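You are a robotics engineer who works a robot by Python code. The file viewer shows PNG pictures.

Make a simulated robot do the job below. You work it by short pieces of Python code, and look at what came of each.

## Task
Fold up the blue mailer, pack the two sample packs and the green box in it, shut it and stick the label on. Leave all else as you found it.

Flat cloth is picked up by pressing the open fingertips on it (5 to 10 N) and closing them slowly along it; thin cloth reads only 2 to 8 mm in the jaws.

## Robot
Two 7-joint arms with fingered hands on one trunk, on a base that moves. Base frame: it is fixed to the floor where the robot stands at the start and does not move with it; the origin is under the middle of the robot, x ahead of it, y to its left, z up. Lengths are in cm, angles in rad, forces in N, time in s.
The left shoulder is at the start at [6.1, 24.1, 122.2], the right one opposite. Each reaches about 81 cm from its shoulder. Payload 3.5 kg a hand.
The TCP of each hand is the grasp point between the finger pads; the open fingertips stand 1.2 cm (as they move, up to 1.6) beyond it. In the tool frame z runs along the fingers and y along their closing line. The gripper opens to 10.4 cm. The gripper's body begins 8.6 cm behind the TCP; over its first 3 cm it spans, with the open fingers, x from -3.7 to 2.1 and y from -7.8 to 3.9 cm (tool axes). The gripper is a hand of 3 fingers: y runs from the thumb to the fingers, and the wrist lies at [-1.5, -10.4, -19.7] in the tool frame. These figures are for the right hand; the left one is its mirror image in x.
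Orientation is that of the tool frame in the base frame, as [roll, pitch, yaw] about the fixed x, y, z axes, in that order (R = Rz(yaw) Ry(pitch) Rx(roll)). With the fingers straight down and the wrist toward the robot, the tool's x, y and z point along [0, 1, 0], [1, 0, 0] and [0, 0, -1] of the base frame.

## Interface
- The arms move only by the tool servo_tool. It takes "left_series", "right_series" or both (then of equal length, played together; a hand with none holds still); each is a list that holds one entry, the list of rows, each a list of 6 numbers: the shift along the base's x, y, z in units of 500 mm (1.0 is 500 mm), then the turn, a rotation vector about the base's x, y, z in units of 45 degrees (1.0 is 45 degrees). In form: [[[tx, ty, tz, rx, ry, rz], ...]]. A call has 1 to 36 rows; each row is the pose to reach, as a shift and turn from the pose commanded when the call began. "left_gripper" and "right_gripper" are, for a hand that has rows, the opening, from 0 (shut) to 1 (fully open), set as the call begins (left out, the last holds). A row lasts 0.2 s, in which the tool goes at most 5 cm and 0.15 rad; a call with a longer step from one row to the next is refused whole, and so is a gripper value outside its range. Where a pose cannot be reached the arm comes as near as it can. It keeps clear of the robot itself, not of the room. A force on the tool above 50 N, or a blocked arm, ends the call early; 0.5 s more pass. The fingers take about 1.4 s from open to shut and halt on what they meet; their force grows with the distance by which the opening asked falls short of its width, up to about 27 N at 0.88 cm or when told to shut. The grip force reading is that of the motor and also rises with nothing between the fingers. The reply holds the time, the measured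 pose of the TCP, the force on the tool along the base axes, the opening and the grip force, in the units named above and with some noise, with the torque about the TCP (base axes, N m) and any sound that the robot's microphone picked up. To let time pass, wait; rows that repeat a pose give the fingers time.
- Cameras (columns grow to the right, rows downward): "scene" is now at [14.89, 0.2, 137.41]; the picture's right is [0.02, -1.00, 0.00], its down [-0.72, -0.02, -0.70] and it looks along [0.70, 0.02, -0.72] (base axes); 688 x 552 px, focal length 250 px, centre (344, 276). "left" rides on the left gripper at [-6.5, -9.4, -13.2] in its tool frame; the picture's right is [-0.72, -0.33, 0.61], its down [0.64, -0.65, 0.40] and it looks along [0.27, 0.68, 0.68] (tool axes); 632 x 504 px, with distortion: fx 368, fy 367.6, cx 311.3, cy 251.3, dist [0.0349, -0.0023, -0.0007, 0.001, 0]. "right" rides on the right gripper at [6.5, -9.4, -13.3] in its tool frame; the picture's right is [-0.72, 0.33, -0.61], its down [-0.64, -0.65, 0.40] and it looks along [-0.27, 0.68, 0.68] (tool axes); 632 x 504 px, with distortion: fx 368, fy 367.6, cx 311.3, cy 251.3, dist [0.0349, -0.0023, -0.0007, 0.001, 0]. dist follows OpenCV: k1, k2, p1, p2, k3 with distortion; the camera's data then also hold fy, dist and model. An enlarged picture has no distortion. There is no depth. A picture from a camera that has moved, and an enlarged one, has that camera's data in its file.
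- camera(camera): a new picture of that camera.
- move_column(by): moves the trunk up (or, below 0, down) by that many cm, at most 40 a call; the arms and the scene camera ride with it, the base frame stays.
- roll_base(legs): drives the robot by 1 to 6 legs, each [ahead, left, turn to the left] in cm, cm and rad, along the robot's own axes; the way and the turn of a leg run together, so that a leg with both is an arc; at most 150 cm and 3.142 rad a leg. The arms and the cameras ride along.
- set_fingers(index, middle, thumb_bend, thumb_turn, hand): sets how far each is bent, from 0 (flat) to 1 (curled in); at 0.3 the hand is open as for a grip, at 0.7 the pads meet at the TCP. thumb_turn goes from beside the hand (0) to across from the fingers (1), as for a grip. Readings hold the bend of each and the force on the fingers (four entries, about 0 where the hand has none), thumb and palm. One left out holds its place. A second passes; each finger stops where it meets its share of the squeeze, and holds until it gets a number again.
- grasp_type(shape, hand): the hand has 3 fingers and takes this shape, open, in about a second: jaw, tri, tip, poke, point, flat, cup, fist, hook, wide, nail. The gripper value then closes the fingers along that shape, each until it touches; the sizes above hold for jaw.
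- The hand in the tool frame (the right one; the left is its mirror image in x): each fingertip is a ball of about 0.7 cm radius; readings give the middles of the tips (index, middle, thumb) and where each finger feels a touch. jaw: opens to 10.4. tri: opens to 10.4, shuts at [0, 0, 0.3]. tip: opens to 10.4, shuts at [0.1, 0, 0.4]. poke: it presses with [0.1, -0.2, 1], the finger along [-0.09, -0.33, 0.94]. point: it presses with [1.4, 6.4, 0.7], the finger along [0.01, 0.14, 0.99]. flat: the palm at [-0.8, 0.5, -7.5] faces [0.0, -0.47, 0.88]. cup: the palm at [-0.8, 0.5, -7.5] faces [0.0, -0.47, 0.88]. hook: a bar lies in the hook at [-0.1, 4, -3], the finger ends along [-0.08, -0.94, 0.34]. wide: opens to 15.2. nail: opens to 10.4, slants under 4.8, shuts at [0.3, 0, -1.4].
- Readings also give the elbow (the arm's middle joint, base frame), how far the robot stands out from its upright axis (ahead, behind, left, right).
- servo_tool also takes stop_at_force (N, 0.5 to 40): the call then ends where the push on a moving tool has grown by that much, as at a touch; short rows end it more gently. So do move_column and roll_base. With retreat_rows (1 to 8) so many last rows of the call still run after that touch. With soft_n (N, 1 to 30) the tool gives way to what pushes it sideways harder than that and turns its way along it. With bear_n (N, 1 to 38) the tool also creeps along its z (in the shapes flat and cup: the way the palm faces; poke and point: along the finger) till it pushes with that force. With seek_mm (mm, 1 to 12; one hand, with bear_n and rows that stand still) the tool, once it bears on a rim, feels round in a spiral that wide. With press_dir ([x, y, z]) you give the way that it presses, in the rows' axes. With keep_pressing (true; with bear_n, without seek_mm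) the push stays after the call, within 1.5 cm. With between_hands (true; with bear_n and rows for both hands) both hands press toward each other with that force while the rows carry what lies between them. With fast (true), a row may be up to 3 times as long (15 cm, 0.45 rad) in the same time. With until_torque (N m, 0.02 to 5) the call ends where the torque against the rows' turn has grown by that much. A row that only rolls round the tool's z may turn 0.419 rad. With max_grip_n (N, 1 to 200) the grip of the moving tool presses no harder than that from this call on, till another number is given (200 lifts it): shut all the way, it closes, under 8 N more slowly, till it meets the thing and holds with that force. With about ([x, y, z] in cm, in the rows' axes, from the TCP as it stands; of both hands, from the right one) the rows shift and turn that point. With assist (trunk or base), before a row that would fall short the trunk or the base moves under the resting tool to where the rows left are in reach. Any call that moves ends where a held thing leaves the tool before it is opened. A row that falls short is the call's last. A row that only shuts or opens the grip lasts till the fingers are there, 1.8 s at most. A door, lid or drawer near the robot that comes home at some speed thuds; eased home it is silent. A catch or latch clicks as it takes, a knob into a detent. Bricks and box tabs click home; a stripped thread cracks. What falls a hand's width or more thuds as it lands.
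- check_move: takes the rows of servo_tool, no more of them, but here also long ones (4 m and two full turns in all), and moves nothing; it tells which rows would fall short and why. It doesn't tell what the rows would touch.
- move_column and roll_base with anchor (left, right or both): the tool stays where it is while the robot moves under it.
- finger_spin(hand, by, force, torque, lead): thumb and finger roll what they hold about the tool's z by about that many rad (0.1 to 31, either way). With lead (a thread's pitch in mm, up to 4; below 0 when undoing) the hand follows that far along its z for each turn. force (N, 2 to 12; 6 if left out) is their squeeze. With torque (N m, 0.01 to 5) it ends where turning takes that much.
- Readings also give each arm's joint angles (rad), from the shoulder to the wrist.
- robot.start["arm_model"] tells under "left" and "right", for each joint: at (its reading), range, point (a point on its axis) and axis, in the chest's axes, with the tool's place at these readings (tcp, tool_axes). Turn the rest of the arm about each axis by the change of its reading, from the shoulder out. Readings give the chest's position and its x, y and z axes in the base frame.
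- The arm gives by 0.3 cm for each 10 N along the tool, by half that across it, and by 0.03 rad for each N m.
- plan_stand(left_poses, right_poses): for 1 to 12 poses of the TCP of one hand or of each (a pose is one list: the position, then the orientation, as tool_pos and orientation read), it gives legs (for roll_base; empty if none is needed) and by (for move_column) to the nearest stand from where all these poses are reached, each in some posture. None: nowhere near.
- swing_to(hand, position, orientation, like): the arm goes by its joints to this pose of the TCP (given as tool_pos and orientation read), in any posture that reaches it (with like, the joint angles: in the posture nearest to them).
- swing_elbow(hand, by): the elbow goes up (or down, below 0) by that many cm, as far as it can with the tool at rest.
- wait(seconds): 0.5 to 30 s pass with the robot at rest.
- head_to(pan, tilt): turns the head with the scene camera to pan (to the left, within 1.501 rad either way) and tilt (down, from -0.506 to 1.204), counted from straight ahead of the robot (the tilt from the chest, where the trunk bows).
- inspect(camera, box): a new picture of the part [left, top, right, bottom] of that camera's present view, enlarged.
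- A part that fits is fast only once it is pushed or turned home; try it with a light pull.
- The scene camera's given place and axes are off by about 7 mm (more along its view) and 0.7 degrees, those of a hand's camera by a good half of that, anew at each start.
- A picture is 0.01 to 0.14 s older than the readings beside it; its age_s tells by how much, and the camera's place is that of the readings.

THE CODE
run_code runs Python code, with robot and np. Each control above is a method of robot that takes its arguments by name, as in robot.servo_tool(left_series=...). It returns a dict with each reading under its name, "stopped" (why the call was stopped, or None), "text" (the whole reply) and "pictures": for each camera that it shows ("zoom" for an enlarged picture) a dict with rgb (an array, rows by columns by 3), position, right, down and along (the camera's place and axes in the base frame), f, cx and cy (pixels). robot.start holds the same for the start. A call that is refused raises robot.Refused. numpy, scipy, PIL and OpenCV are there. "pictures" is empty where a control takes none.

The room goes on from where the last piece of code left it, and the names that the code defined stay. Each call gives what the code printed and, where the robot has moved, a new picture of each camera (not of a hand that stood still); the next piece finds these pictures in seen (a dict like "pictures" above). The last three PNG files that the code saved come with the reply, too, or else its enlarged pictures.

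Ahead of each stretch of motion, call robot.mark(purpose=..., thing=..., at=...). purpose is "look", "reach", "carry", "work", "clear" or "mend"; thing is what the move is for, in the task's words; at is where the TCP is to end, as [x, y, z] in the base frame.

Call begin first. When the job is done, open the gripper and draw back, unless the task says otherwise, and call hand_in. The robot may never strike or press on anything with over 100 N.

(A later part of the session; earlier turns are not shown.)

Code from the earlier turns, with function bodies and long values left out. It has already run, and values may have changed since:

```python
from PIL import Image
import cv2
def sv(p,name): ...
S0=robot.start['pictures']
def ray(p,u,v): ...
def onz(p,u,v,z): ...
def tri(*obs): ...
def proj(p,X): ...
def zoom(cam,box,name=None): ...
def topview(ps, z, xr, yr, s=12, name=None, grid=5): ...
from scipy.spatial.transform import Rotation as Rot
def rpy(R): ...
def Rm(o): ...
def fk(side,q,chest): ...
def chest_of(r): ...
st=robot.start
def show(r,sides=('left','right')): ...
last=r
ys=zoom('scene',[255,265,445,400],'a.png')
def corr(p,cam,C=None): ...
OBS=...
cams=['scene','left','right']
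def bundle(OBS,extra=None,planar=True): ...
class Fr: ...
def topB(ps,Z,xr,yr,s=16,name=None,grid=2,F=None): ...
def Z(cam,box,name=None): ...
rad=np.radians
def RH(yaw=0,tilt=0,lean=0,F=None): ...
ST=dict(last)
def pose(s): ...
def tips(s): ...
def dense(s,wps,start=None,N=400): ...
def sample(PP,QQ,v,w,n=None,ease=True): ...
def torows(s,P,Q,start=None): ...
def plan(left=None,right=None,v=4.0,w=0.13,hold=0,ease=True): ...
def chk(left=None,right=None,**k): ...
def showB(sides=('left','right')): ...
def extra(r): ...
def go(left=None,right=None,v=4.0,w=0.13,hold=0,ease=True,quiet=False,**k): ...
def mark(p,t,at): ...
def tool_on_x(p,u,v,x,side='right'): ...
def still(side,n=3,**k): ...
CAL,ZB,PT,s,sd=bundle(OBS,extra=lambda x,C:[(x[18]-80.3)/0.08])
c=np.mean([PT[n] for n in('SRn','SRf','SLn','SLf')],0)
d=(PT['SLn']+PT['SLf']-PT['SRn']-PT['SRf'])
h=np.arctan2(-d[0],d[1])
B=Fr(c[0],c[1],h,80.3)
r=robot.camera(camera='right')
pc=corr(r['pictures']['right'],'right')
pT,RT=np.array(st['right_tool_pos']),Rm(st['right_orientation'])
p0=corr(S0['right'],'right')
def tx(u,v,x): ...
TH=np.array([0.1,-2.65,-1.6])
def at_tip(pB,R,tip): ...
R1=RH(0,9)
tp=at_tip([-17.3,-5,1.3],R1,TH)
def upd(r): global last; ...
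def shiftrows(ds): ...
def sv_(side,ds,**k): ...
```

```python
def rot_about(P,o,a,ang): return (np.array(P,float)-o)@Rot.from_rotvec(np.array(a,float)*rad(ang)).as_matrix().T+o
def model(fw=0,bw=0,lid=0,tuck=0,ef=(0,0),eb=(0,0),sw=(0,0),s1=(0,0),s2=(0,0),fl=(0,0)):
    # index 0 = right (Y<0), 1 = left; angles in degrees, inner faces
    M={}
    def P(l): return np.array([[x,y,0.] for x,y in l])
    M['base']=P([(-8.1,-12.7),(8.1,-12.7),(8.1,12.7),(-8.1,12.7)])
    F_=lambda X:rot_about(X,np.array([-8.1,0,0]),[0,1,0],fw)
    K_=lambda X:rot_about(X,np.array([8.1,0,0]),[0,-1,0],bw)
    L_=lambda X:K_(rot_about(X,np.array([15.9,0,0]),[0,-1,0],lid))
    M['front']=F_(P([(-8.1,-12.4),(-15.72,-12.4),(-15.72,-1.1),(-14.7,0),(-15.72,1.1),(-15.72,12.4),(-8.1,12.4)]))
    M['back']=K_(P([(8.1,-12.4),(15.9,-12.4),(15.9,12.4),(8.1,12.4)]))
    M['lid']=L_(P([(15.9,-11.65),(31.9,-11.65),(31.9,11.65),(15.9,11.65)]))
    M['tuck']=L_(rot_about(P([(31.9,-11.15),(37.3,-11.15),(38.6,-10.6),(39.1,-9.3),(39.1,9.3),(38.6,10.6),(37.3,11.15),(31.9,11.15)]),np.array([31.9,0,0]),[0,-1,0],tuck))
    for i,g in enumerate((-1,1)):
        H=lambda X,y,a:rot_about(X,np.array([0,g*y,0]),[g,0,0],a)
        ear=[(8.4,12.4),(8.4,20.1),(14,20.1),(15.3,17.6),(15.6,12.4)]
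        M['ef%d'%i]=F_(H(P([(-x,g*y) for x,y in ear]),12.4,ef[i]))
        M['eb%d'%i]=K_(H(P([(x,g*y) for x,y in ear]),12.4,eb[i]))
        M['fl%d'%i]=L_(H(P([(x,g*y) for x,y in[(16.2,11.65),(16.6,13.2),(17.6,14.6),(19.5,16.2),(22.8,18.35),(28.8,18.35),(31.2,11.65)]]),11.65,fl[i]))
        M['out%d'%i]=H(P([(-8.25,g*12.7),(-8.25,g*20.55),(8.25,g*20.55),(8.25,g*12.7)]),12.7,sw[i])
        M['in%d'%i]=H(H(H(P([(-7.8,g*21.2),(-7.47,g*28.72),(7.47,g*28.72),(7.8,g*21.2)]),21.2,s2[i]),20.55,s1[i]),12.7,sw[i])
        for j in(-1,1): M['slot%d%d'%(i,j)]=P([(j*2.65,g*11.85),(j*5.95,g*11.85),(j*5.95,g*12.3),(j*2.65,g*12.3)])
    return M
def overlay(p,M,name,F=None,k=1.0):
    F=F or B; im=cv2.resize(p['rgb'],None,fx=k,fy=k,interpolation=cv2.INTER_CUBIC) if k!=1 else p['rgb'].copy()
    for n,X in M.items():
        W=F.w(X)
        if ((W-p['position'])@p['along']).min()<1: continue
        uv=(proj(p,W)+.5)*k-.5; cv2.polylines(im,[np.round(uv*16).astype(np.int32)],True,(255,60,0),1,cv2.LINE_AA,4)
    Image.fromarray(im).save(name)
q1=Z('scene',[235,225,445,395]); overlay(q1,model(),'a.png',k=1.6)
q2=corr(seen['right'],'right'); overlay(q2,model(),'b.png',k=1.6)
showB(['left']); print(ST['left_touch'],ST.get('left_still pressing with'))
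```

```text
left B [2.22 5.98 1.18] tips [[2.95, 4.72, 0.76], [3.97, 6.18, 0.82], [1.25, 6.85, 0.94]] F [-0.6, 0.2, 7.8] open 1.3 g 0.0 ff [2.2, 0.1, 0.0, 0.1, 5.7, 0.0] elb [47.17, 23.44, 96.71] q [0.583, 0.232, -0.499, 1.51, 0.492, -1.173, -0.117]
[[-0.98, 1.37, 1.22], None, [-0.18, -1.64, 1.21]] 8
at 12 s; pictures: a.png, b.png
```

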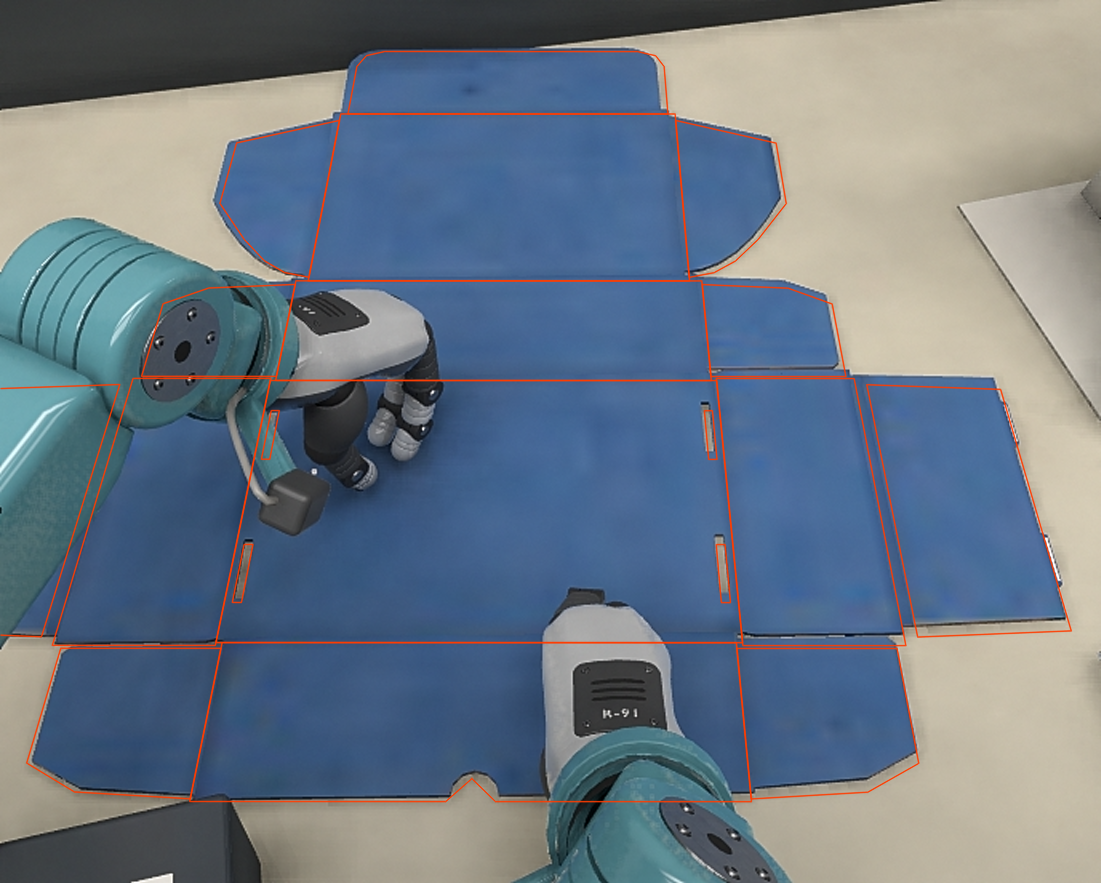

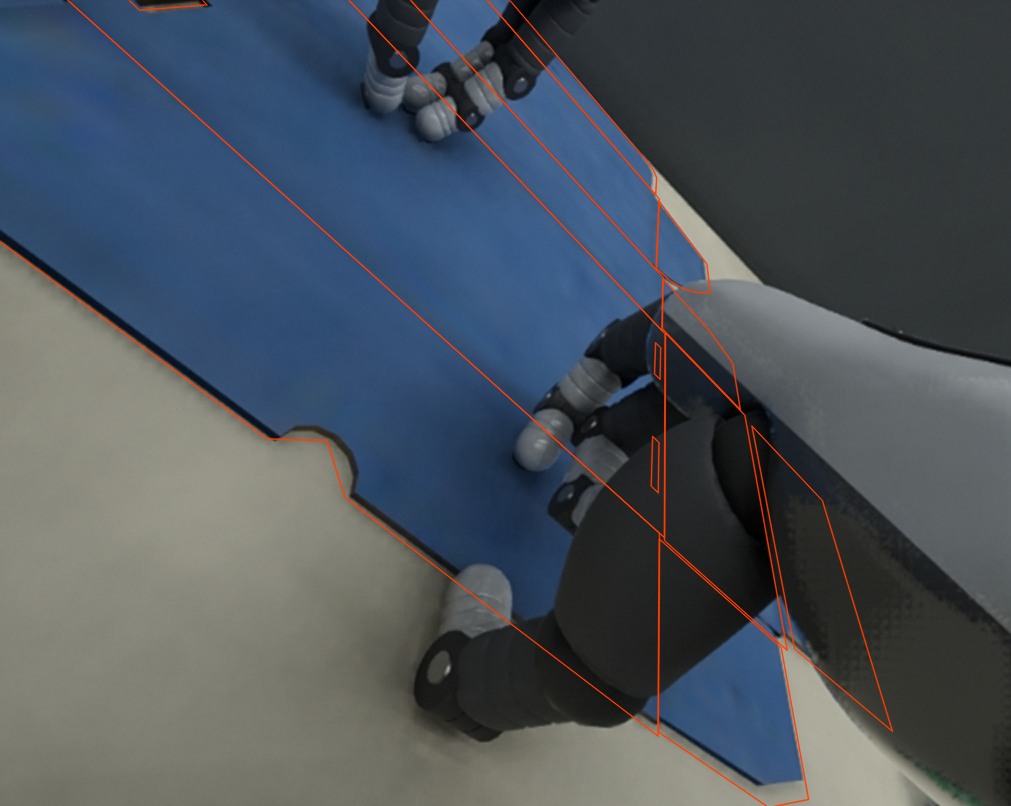

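```python
sv_('right',[[0.05,0,0.25],[0.12,0,0.6],[0.2,0,1.0],[0.32,0,1.5],[0.48,0,2.0]])
print(ST['right_fingertips'])
q2=Z('right',[130,200,400,480],'a.png');
```

```text
> right joints allow a turn about the tool's z of: [0.349, -4.014]
right B [-12.54  -5.17   1.37] tips [[-10.21, -5.05, 3.14], [-13.7, -6.17, 5.92], [-15.38, -5.03, 2.39]] F [0.2, -0.5, 0.3] open 3.65 g 0.0 ff [0.0, 0.0, 0.0, 0.0, 0.0, 0.0] elb [41.12, -32.62, 92.5] q [0.288, 0.138, -0.991, 1.939, -0.442, -1.459, 0.962]
touch None
[[0.12, 2.58, -1.38], [-0.99, -0.43, -4.68], [0.15, -2.64, -1.46]]
at 13 s; pictures: scene, right, a.png
```

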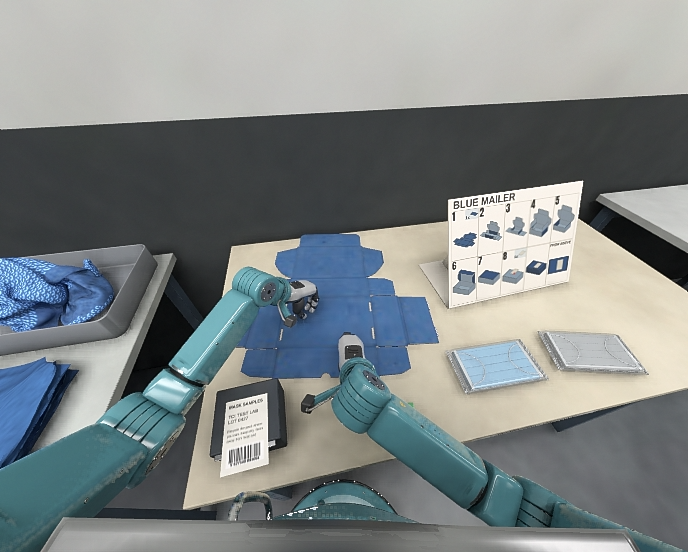

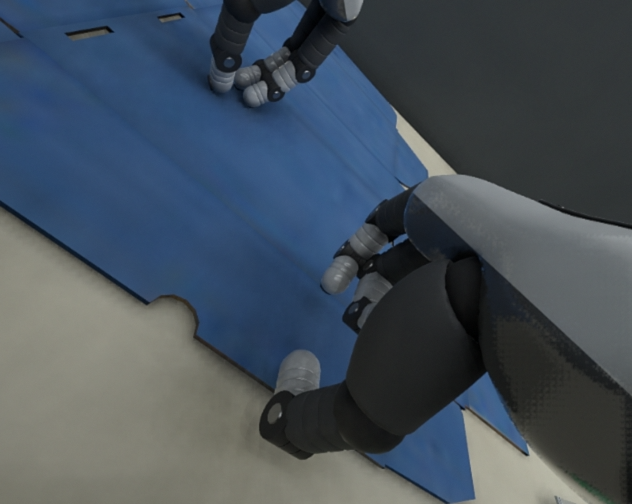

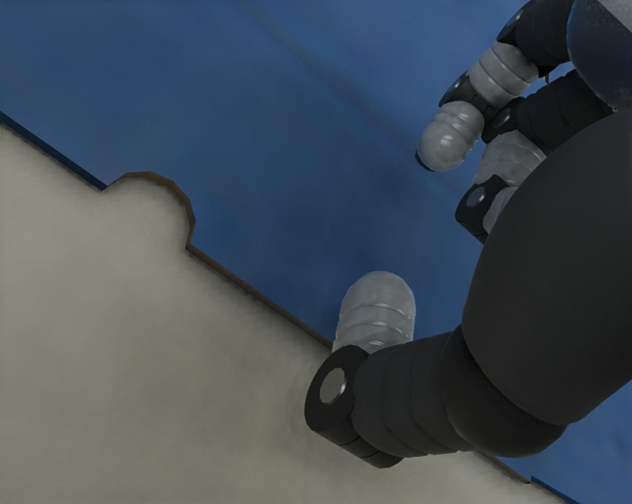

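```python
def slotpos(p,F):
    out={}
    for i,g in enumerate((-1,1)):
        for j in(-1,1):
            xr=(j*4.3-3.2,j*4.3+3.2); yr_=(g*12.08-1.3,g*12.08+1.3); s=30
            im=topB([p],0,xr,yr_,s=s,grid=0,F=F).astype(int)
            m=((im[...,0]>im[...,2]-5)&(im.sum(2)>250)).astype(np.uint8)
            n,lab,stt,cen=cv2.connectedComponentsWithStats(m)
            for k in range(1,n):
                if 2.3*s<stt[k,3]<3.9*s and stt[k,2]<0.9*s:
                    out[(i,j)]=np.array([xr[1]-(cen[k][1]+.5)/s,yr_[1]-(cen[k][0]+.5)/s])
    return out
B0=B; SL0=slotpos(corr(ys,'scene'),B0); print(SL0)
def refit(p):
    global B
    S=slotpos(p,B); ks=[k for k in S if k in SL0]
    if len(ks)<2: print('slots seen',S); return
    A=np.array([SL0[k] for k in ks]); Bm=np.array([S[k] for k in ks]); a=A-A.mean(0); b=Bm-Bm.mean(0)
    th=np.arctan2((a[:,0]*b[:,1]-a[:,1]*b[:,0]).sum(),(a*b).sum()); R2=np.array([[np.cos(th),-np.sin(th)],[np.sin(th),np.cos(th)]])
    t=Bm.mean(0)-R2@A.mean(0); o=B.w([t[0],t[1],0]); print('slots',ks,'shift',t,'deg',np.degrees(th),'res',np.abs(A@R2.T+t-Bm).max())
    B=Fr(o[0],o[1],B.h+th,B.o[2]); print(B.o,np.degrees(B.h))
refit(Z('scene',[255,265,445,400]))
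mark("mend","blue mailer",pose('left')[0])
still('left',4,bear_n=20,keep_pressing=True)
R1=RH(0,8)
tp=at_tip([-16.9,-4.0,0.65],R1,TH)
mark("mend","front wall of the blue mailer",tp[0])
go(right=[at_tip([-16.6,-4.5,1.5],R1,TH),tp],v=1.2)
sv_('right',[[0,0,0]]*4,bear_n=4,press_dir=[0,0,-1]); print(ST['right_fingertips'])
```

```text
{(0, -1): array([ -4.23, -12.06]), (0, 1): array([  4.34, -12.06]), (1, -1): array([-4.29, 12.06]), (1, 1): array([ 4.29, 12.09])}
slots [(0, -1), (0, 1), (1, -1)] shift [0.38 0.04] deg 1.2892535170174397 res 0.022802515305023974
[79.42  0.14 80.3 ] 4.976587238922413
  > left joints allow a turn about the tool's z of: [1.222, -1.222]
left B [1.92 5.91 1.1 ] tips [[2.52, 4.76, 0.81], [3.52, 6.1, 0.8], [0.84, 6.77, 0.92]] F [-4.3, 3.6, 19.5] open 1.53 g 9.3 ff [1.5, 0.1, 0.0, 0.1, 18.5, 0.1] elb [47.05, 23.74, 96.65] q [0.586, 0.232, -0.499, 1.497, 0.494, -1.169, -0.12]
STOPPED stopped in row 2 (left hand): the held thing left the tool; the commanded pose is now the measured one
  > right joints allow a turn about the tool's z of: [0.349, -4.538]
  > stopped in row 2 (left hand): the held thing left the tool; the commanded pose is now the measured one
right B [-13.2   -4.81   1.27] tips [[-10.86, -4.73, 3.04], [-14.37, -5.8, 5.82], [-16.03, -4.63, 2.3]] F [-0.7, -0.6, 0.8] open 3.65 g 0.1 ff [0.0, 0.0, 0.1, 0.1, 0.1, 0.0] elb [40.75, -32.29, 92.95] q [0.286, 0.138, -0.991, 1.937, -0.438, -1.457, 0.958]
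  > right joints allow a turn about the tool's z of: [0.349, -4.014]
right B [-13.16  -4.95   0.48] tips [[-10.83, -4.87, 2.25], [-14.33, -5.93, 5.03], [-15.99, -4.76, 1.51]] F [0.5, 0.0, -0.5] open 3.65 g 0.0 ff [0.0, 0.0, 0.0, 0.0, 0.1, 0.1] elb [40.94, -32.51, 92.73] q [0.279, 0.14, -0.991, 1.92, -0.443, -1.435, 0.969]
touch None
[[0.12, 2.58, -1.38], [-0.99, -0.43, -4.68], [0.15, -2.64, -1.46]]
at 17 s; pictures: scene, right, 068_zoom.png
```

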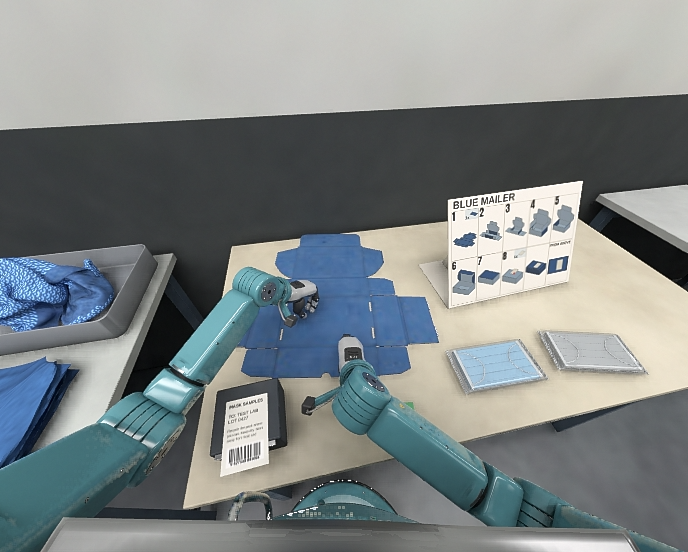

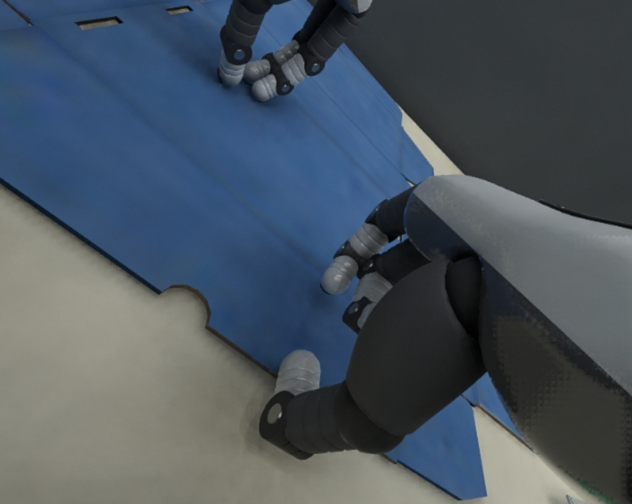

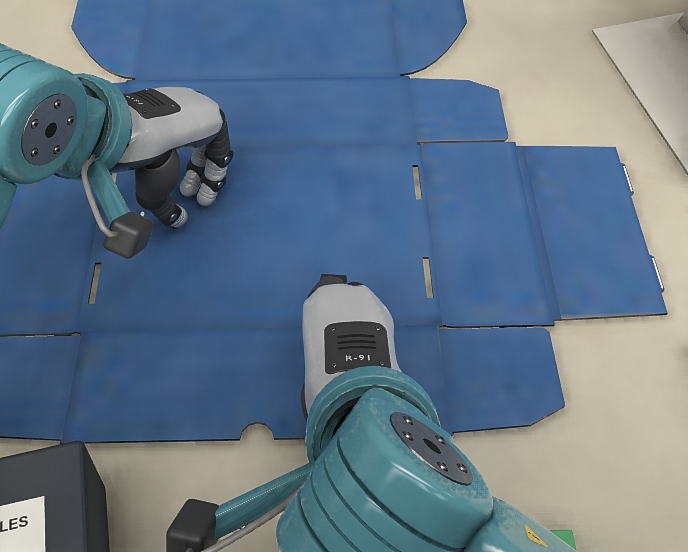

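```python
print(last['text']); Z('right',[190,20,310,116],'a.png');
```

```text
clock: 16.8
left_tool_pos: [81.09, 6.03, 81.52]
left_orientation: [3.133, -0.001, 1.027]
left_contact_force: [-1.0, 0.9, 20.6]
left_mean force: [-0.23, 0.83, 20.38]
left_still pressing with: 20
left_wrist_torque: [0.1, 0.3, -0.05]
left_opening: 1.2
left_gripper_force: 0.0
left_shape: jaw
left_bend: [0.65, 0.65, 0.66, 1.0]
left_finger forces: [0.9, 0.1, 0.0, 0.0, 19.5, 0.1]
left_fingertips: [[-0.6, 1.41, 0.39], [1.1, 1.33, 0.42], [0.07, -1.25, 0.29]]
left_touch: [[-1.09, 1.53, 1.2], -, [-0.26, -1.62, 1.23]]
left_joint angles: [0.586, 0.23, -0.499, 1.499, 0.494, -1.164, -0.12]
left_elbow: [47.1, 23.5, 97.0]
right_tool_pos: [66.74, -5.93, 80.78]
right_orientation: [2.984, -0.002, 1.643]
right_contact_force: [0.5, 0.0, -0.5]
right_mean force: [0.3, 0.11, -0.18]
right_wrist_torque: [0.01, 0.0, 0.02]
right_opening: 3.65
right_gripper_force: 0.0
right_shape: nail
right_bend: [0.66, 0.93, 0.47, 1.0]
right_finger forces: [0.0, 0.0, 0.0, 0.0, 0.1, 0.1]
right_fingertips: [[0.12, 2.58, -1.38], [-0.99, -0.43, -4.68], [0.15, -2.64, -1.46]]
right_joint angles: [0.279, 0.14, -0.991, 1.92, -0.443, -1.435, 0.969]
right_elbow: [40.94, -32.51, 92.73]
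right joints allow a turn about the tool's z of: [0.349, -4.014]
trunk travel left (down, up): [-31.8, 43.6]
robot x, y, heading: [26.97, -7.4, 0.055]
stands out: [60.2, 24.0, 36.5, 32.7]
chest position: [30.84, -7.05, 122.43]
chest axes: [[0.9925, 0.0491, -0.1117], [-0.0494, 0.9988, 0.0002], [0.1116, 0.0053, 0.9937]]
head pan, tilt: [0.023, 0.801]
at 17 s; pictures: a.png
```

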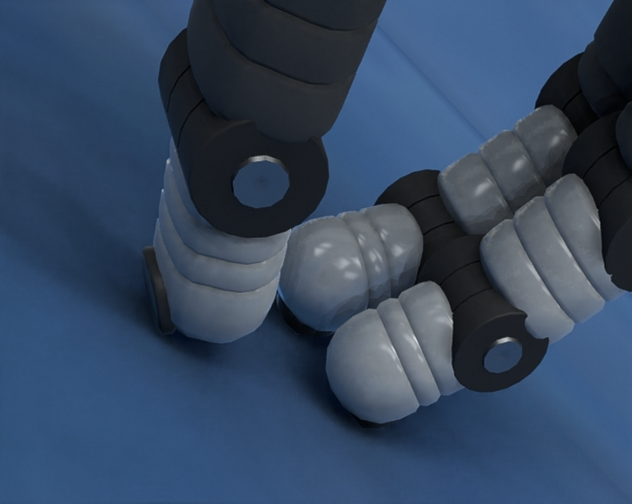

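```python
go(right=[at_tip([-16.9,-4.3,0.6],R1,TH)],v=1.0)
sv_('right',[[0,0,0]]*4,bear_n=4,press_dir=[0,0,-1]); print(ST['right_fingertips'])
```

```text
> right joints allow a turn about the tool's z of: [0.349, -3.665]
right B [-14.03  -4.36  -0.52] tips [[-11.66, -4.25, 1.2], [-15.1, -5.36, 4.05], [-16.85, -4.2, 0.56]] F [-0.3, 0.5, 0.8] open 3.65 g 0.0 ff [0.0, 0.1, 0.1, 0.0, 0.0, 0.0] elb [40.22, -32.34, 92.54] q [0.264, 0.136, -1.004, 1.897, -0.445, -1.415, 0.976]
  > right joints allow a turn about the tool's z of: [0.349, -3.665]
right B [-13.9   -4.29  -0.67] tips [[-11.54, -4.19, 1.05], [-14.97, -5.31, 3.9], [-16.71, -4.25, 0.52]] F [1.1, 0.7, 4.0] open 3.65 g 0.0 ff [0.0, 0.0, 0.0, 0.0, 3.8, 0.0] elb [40.17, -32.43, 92.7] q [0.264, 0.134, -1.002, 1.892, -0.443, -1.412, 0.977]
touch [None, None, [-0.31, -2.83, -0.8]]
[[0.12, 2.58, -1.38], [-0.99, -0.43, -4.68], [0.04, -2.62, -1.56]]
at 19 s; pictures: scene, right
```

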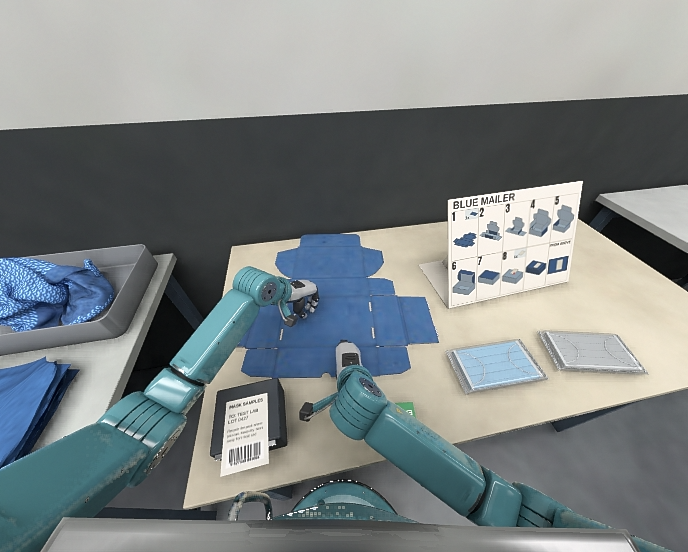

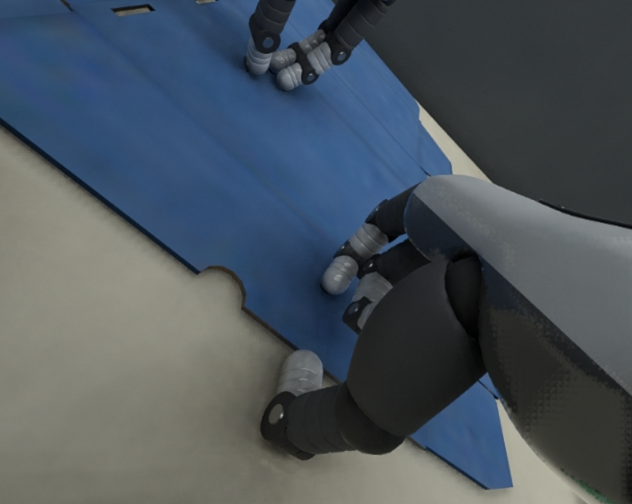

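```python
mark("work","front wall of the blue mailer",B.w([-13.3,-4.3,-0.6]))
sv_('right',[[0,0,0]]*7,bear_n=7,press_dir=list(B.R@[1,0,0])); print(ST['right_fingertips'],ST['right_mean force'],ST['right_wrist_torque']); showB(['left'])
q2=Z('right',[180,220,400,460],'a.png'); overlay(q2,model(),'a.png')
refit(Z('scene',[255,265,445,400],'b.png'))
```

```text
> right joints allow a turn about the tool's z of: [0.349, -3.665]
right B [-13.42  -4.31  -0.66] tips [[-11.04, -4.19, 1.04], [-14.45, -5.33, 3.92], [-16.3, -4.18, 0.47]] F [-5.8, -0.7, 5.8] open 3.72 g 0.1 ff [0.0, 0.0, 0.0, 0.1, 11.0, 0.0] elb [40.24, -32.15, 92.56] q [0.278, 0.129, -0.991, 1.878, -0.426, -1.408, 0.967]
touch [None, None, [-0.12, -2.7, -0.82]]
[[0.12, 2.58, -1.38], [-0.99, -0.43, -4.68], [0.15, -2.71, -1.49]] [-2.71, -0.32, 5.69] [0.0, 0.16, 0.01]
left B [2.2  5.7  1.22] tips [[2.87, 4.44, 0.83], [3.93, 5.8, 0.81], [1.1, 6.52, 0.96]] F [2.2, -0.3, 19.1] open 1.33 g 0.1 ff [0.0, 0.0, 0.1, 0.0, 18.8, 0.0] elb [47.32, 22.96, 97.05] q [0.59, 0.229, -0.499, 1.494, 0.494, -1.164, -0.12]
slots [(0, -1), (0, 1), (1, -1)] shift [ 0.07 -0.03] deg -0.22760894465378767 res 0.015215085219914215
[79.49  0.12 80.3 ] 4.748978294268625
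at 21 s; pictures: scene, right, a.png, b.png
```

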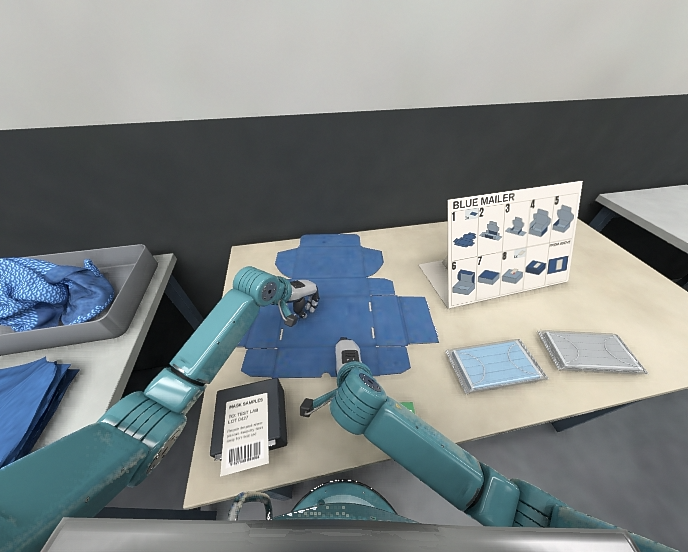

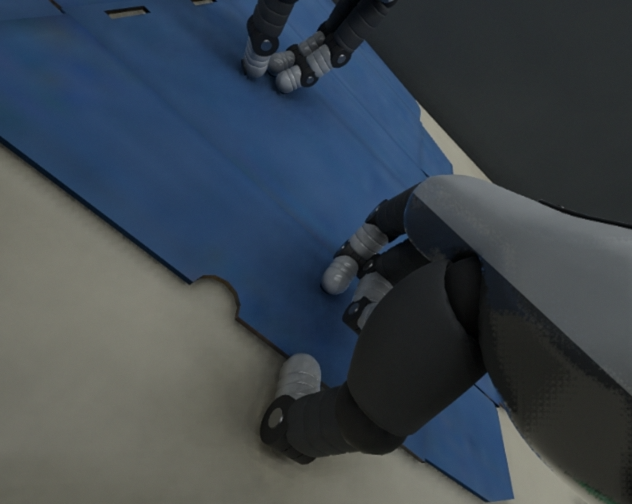

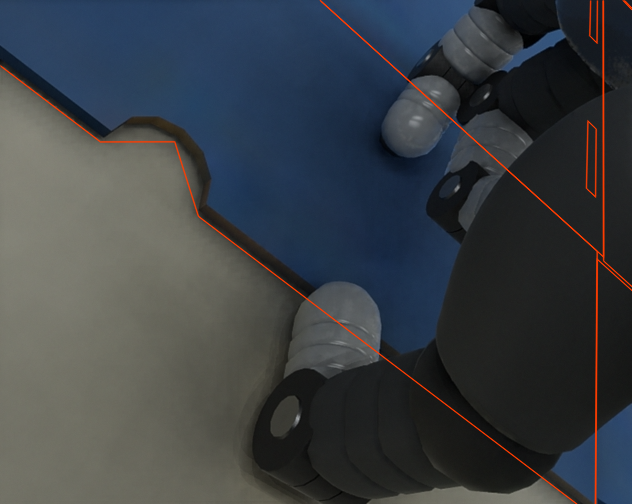

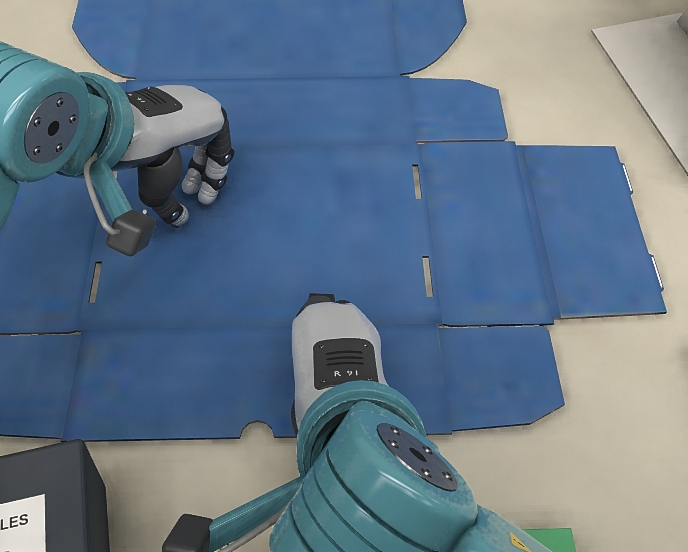

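```python
sv_('right',[[0,0,z] for z in (0.1,0.2,0.3,0.45,0.6,0.8,1.0,1.2)],bear_n=7,press_dir=list(B.R@[1,0,0])); print(ST['right_fingertips'],ST['right_wrist_torque']); showB(['left'])
q2=Z('right',[130,200,400,480]); overlay(q2,model(),'a.png')
refit(Z('scene',[255,265,445,400],'b.png'))
```

```text
> right joints allow a turn about the tool's z of: [0.349, -3.84]
right B [-13.24  -4.5    0.15] tips [[-10.87, -4.37, 1.87], [-14.3, -5.5, 4.73], [-16.2, -4.28, 1.26]] F [-6.4, -0.8, -0.4] open 3.7 g 0.1 ff [0.0, 0.0, 0.0, 0.0, 10.0, 0.1] elb [40.78, -32.02, 92.67] q [0.283, 0.126, -0.986, 1.901, -0.422, -1.431, 0.949]
touch [None, None, [0.36, -2.21, -0.84]]
[[0.12, 2.58, -1.38], [-0.99, -0.43, -4.68], [0.24, -2.78, -1.51]] [-0.03, -0.07, 0.04]
left B [2.   5.95 1.25] tips [[2.68, 4.7, 0.86], [3.72, 6.06, 0.84], [0.89, 6.77, 0.99]] F [3.3, 0.7, 19.7] open 1.41 g 0.1 ff [0.0, 0.0, 0.1, 0.0, 19.4, 0.0] elb [47.32, 22.96, 97.05] q [0.59, 0.229, -0.499, 1.494, 0.494, -1.162, -0.122]
slots [(0, -1), (0, 1), (1, -1)] shift [ 0.04 -0.01] deg 0.14010300614513208 res 0.007590695104376266
[79.54  0.12 80.3 ] 4.889081300413757
at 23 s; pictures: scene, right, a.png, b.png
```

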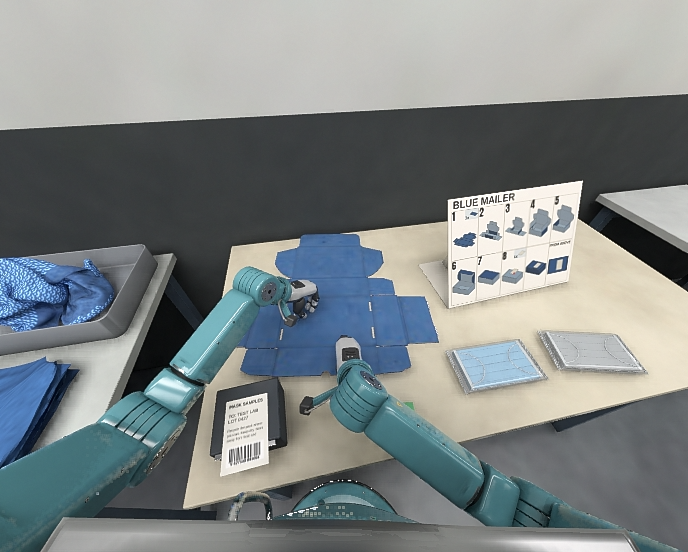

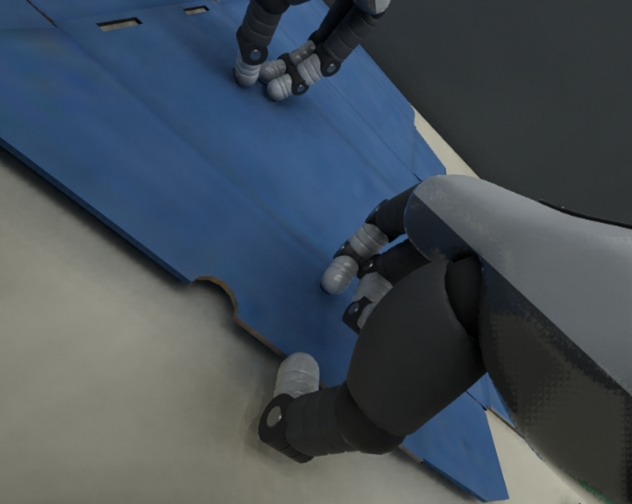

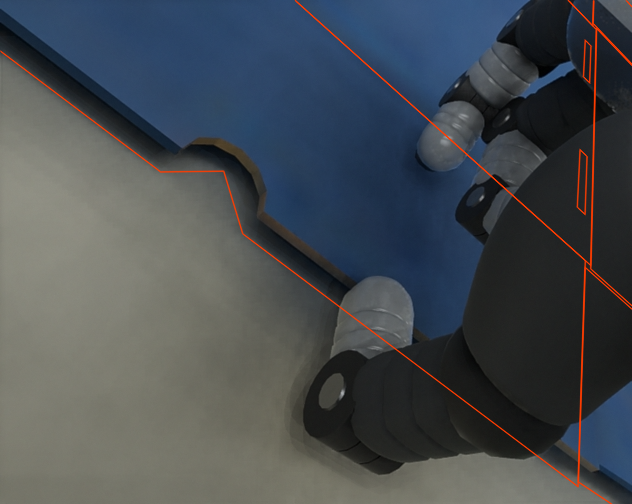

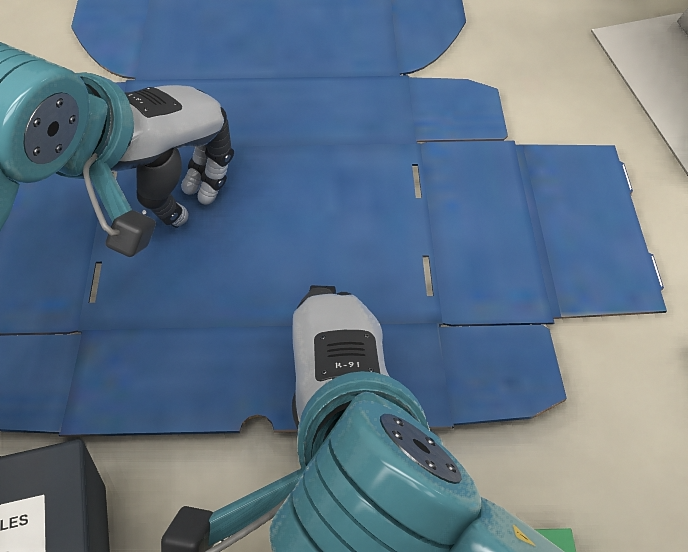

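```python
t0=B.b(tips('right'))[2]; hx,hz=-8.1,-0.14
r0=np.hypot(t0[0]-hx,t0[2]-hz); a0=np.degrees(np.arctan2(t0[2]-hz,hx-t0[0])); print(r0,a0)
ds=[[hx-r0*np.cos(rad(a))-t0[0],0,hz+r0*np.sin(rad(a))-t0[2]] for a in np.linspace(a0,48,9)[1:]]
mark("work","front wall of the blue mailer",pose('right')[0]+B.R@ds[-1])
sv_('right',ds,bear_n=5,press_dir=list(B.R@[np.cos(rad(28)),0,-np.sin(rad(28))])); print(ST['right_fingertips'],ST['right_wrist_torque']); showB(['left'])
q2=corr(seen['right'],'right') if False else Z('right',[0,0,632,504]); overlay(q2,model(fw=43),'a.png')
q1=Z('scene',[255,265,445,400]); refit(q1); overlay(q1,model(fw=43),'b.png')
```

```text
8.275515406000698 9.772567106462274
  > right joints allow a turn about the tool's z of: [0.349, -4.363]
right B [-10.63  -4.39   4.89] tips [[-8.26, -4.27, 6.61], [-11.69, -5.38, 9.47], [-13.37, -4.15, 6.02]] F [-5.5, -2.6, 0.0] open 3.62 g 0.0 ff [0.1, 0.1, 0.0, 0.0, 8.0, 0.1] elb [43.35, -30.45, 93.28] q [0.368, 0.073, -0.922, 1.95, -0.351, -1.543, 0.846]
touch [None, None, [-0.13, -1.96, -0.92]]
[[0.12, 2.58, -1.38], [-0.99, -0.43, -4.68], [0.24, -2.56, -1.49]] [0.05, -0.01, 0.07]
left B [2.14 5.84 1.27] tips [[2.81, 4.59, 0.88], [3.87, 5.95, 0.86], [1.03, 6.66, 1.01]] F [3.7, 0.3, 18.7] open 1.36 g 0.0 ff [0.1, 0.0, 0.0, 0.0, 18.9, 0.0] elb [47.32, 22.96, 97.05] q [0.59, 0.229, -0.499, 1.494, 0.492, -1.161, -0.122]
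slots [(0, -1), (0, 1), (1, -1)] shift [0.25 0.01] deg 1.0018501543248906 res 0.010216561336335417
[79.78  0.14 80.3 ] 5.890931454738648
at 25 s; pictures: scene, right, a.png, b.png
```

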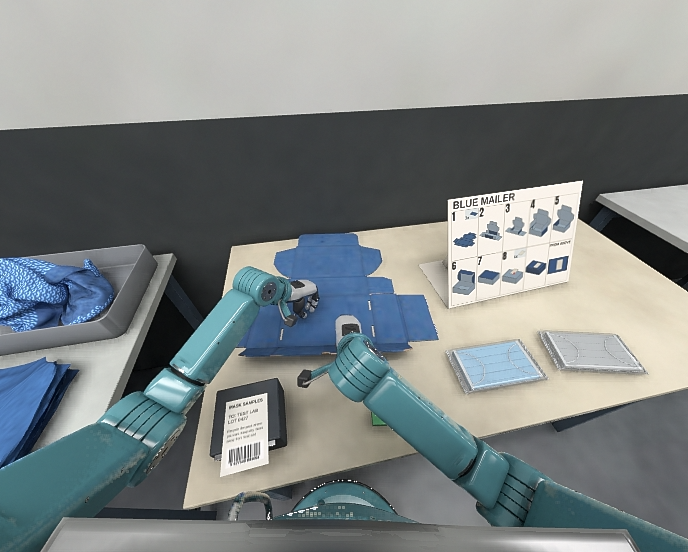

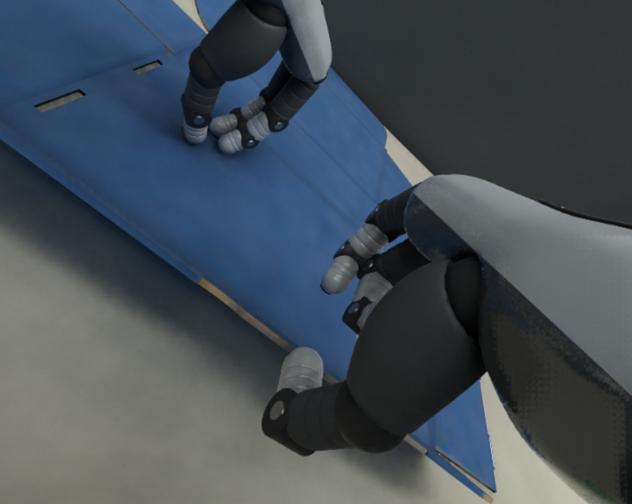

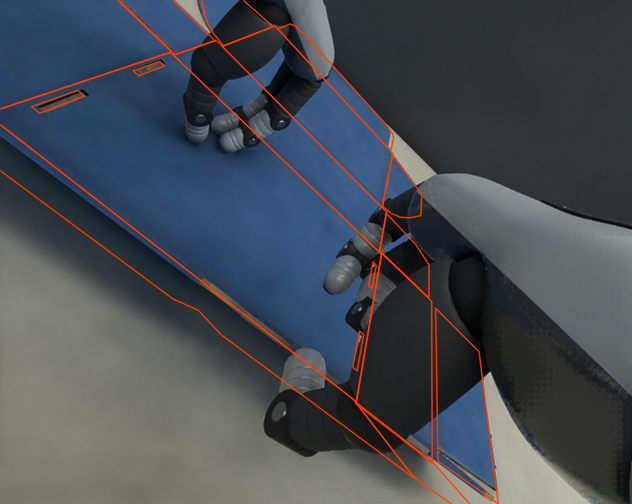

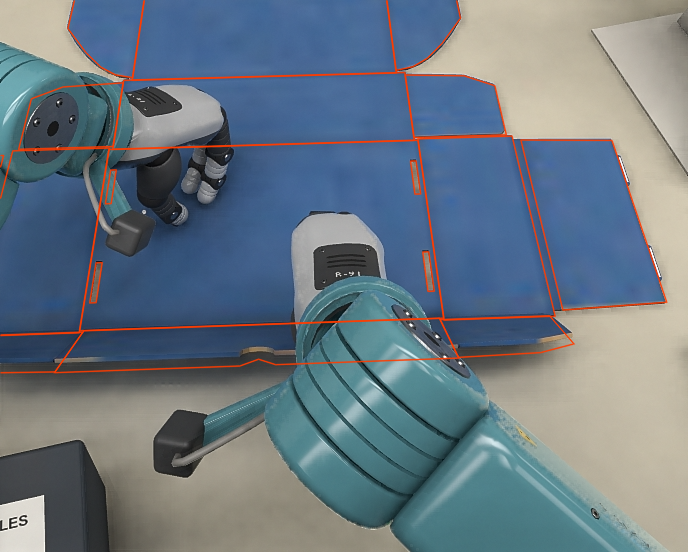

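```python
R2=RH(0,14)
tp=at_tip([-16.6,-4.3,4.6],R2,TH)
mark("work","front wall of the blue mailer",tp[0])
go(right=[at_tip([-14.9,-4.3,5.2],RH(0,11),TH),tp],v=1.2)
def angle_of(p,u,v,hinge_pt,axis,flat_dir,radius):
    # angle of a point (known distance from a hinge) seen at pixel u,v
    best=[]
    o,d=ray(p,u,v); o=B.b(o); d=d@B.R
    for a in np.arange(-30,200,0.5):
        X=np.array(hinge_pt)+Rot.from_rotvec(np.array(axis,float)*rad(a)).apply(np.array(flat_dir,float)*radius)
        best.append((np.linalg.norm(np.cross(X-o,d)),a))
    best=np.array(best); i=[k for k in range(1,len(best)-1) if best[k,0]<best[k-1,0] and best[k,0]<=best[k+1,0]]
    return best[i][:,::-1].round(2).tolist()
q2=Z('right',[0,0,632,504]); overlay(q2,model(fw=25),'a.png')
q1=Z('scene',[255,265,445,400]); refit(q1); overlay(q1,model(fw=25),'b.png')
```

```text
> right joints allow a turn about the tool's z of: [0.349, -4.887]
right B [-13.54  -4.56   3.94] tips [[-11.37, -4.43, 5.9], [-15.09, -5.54, 8.38], [-16.4, -4.35, 4.76]] F [0.5, -0.3, -0.4] open 3.63 g 0.0 ff [0.0, 0.0, 0.1, 0.1, 0.1, 0.0] elb [40.72, -32.54, 92.29] q [0.271, 0.147, -1.009, 2.019, -0.51, -1.45, 0.925]
slots [(0, -1), (0, 1), (1, -1)] shift [ 0.03 -0.  ] deg -0.031331804554215914 res 0.005817237220137272
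[79.81  0.15 80.3 ] 5.859599650184432
at 27 s; pictures: scene, right, a.png, b.png
```

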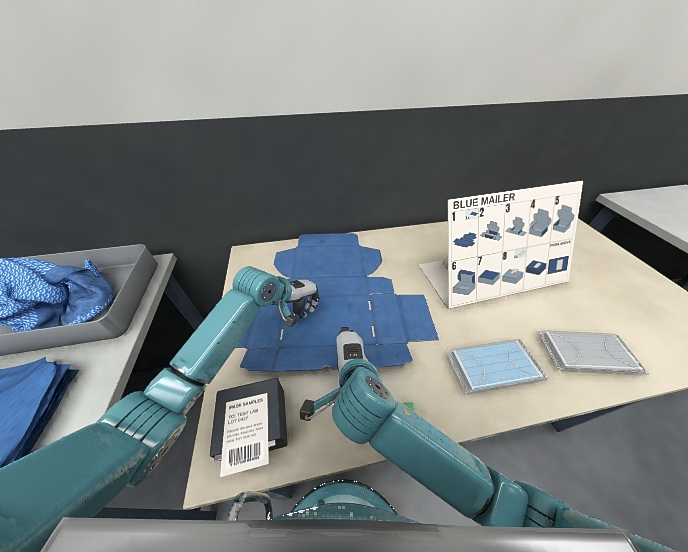

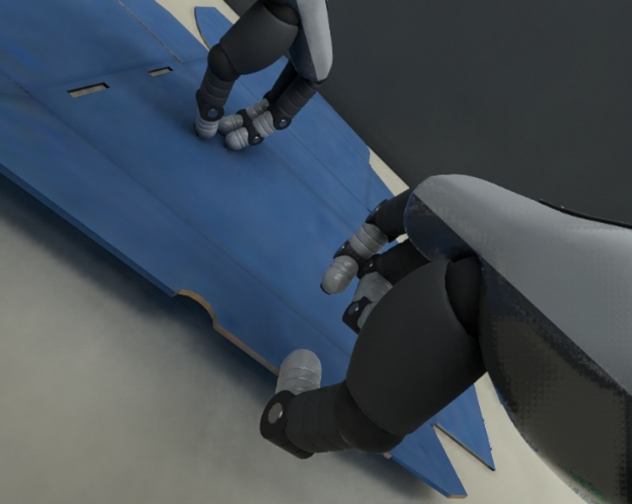

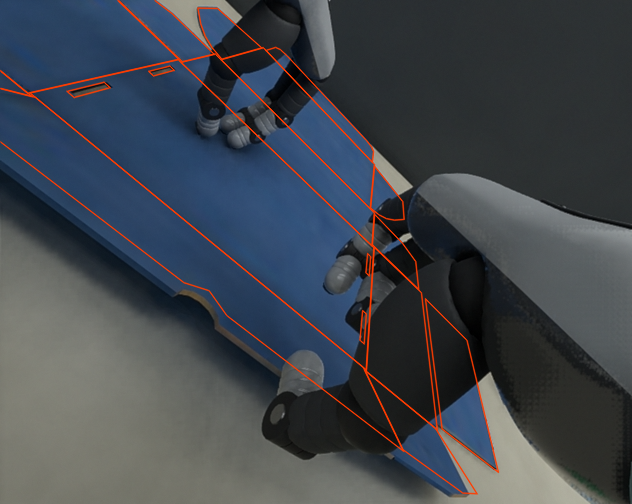

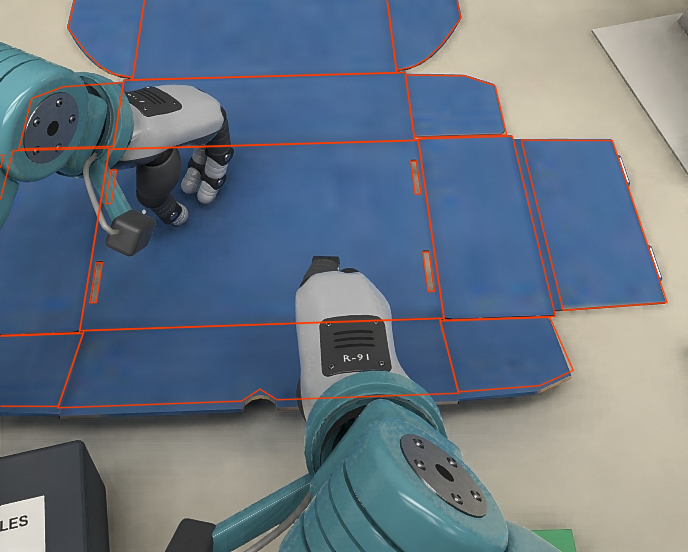

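```python
R2=RH(0,15)
def fwpt(th,r=6.4,off=1.1): return [-8.1-r*np.cos(rad(th))-off*np.sin(rad(th)),-4.0,r*np.sin(rad(th))-off*np.cos(rad(th))]
wp=[at_tip([-16.7,-4.2,2.6],R2,TH),at_tip([-16.0,-4.0,1.45],R2,TH)]+[at_tip(fwpt(a),R2,TH) for a in (23,35,50,65,80,95,110,122)]
mark("work","front wall of the blue mailer",wp[-1][0])
go(right=wp,v=1.5,hold=1); print(ST['right_touch'],ST['right_mean force'] )
q1=Z('scene',[255,265,445,400]); refit(q1); overlay(q1,model(fw=122),'a.png')
go(right=[at_tip(fwpt(a),R2,TH) for a in (110,95,80)],v=1.8)
q1=Z('scene',[255,265,445,400]); refit(q1); overlay(q1,model(fw=90),'b.png')
q2=Z('right',[0,0,632,504]); overlay(q2,model(fw=90),'c.png')
```

```text
> right joints allow a turn about the tool's z of: [0.349, -3.142]
right B [-2.89 -3.82  5.25] tips [[-0.75, -3.69, 7.25], [-4.51, -4.81, 9.66], [-5.64, -3.75, 6.02]] F [-3.2, 0.5, 1.3] open 3.66 g 0.1 ff [0.1, 0.0, 0.0, 0.0, 3.3, 0.1] elb [47.59, -29.46, 95.29] q [0.51, 0.045, -0.888, 1.709, -0.344, -1.318, 0.874]
[None, None, [-0.31, -1.9, -0.89]] [-2.71, -0.32, 5.69]
slots seen {(0, 1): array([  4.36, -12.06])}
  > right joints allow a turn about the tool's z of: [0.349, -4.363]
right B [-7.2  -4.19  5.05] tips [[-5.07, -4.09, 7.06], [-8.84, -5.17, 9.45], [-10.1, -4.01, 5.77]] F [0.1, -0.4, -0.7] open 3.65 g 0.1 ff [0.0, 0.1, 0.0, 0.0, 0.9, 0.1] elb [44.19, -30.87, 93.76] q [0.403, 0.086, -0.927, 1.859, -0.419, -1.384, 0.892]
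slots seen {(0, 1): array([  4.32, -12.06])}
at 31 s; pictures: scene, right, a.png, b.png, c.png
```

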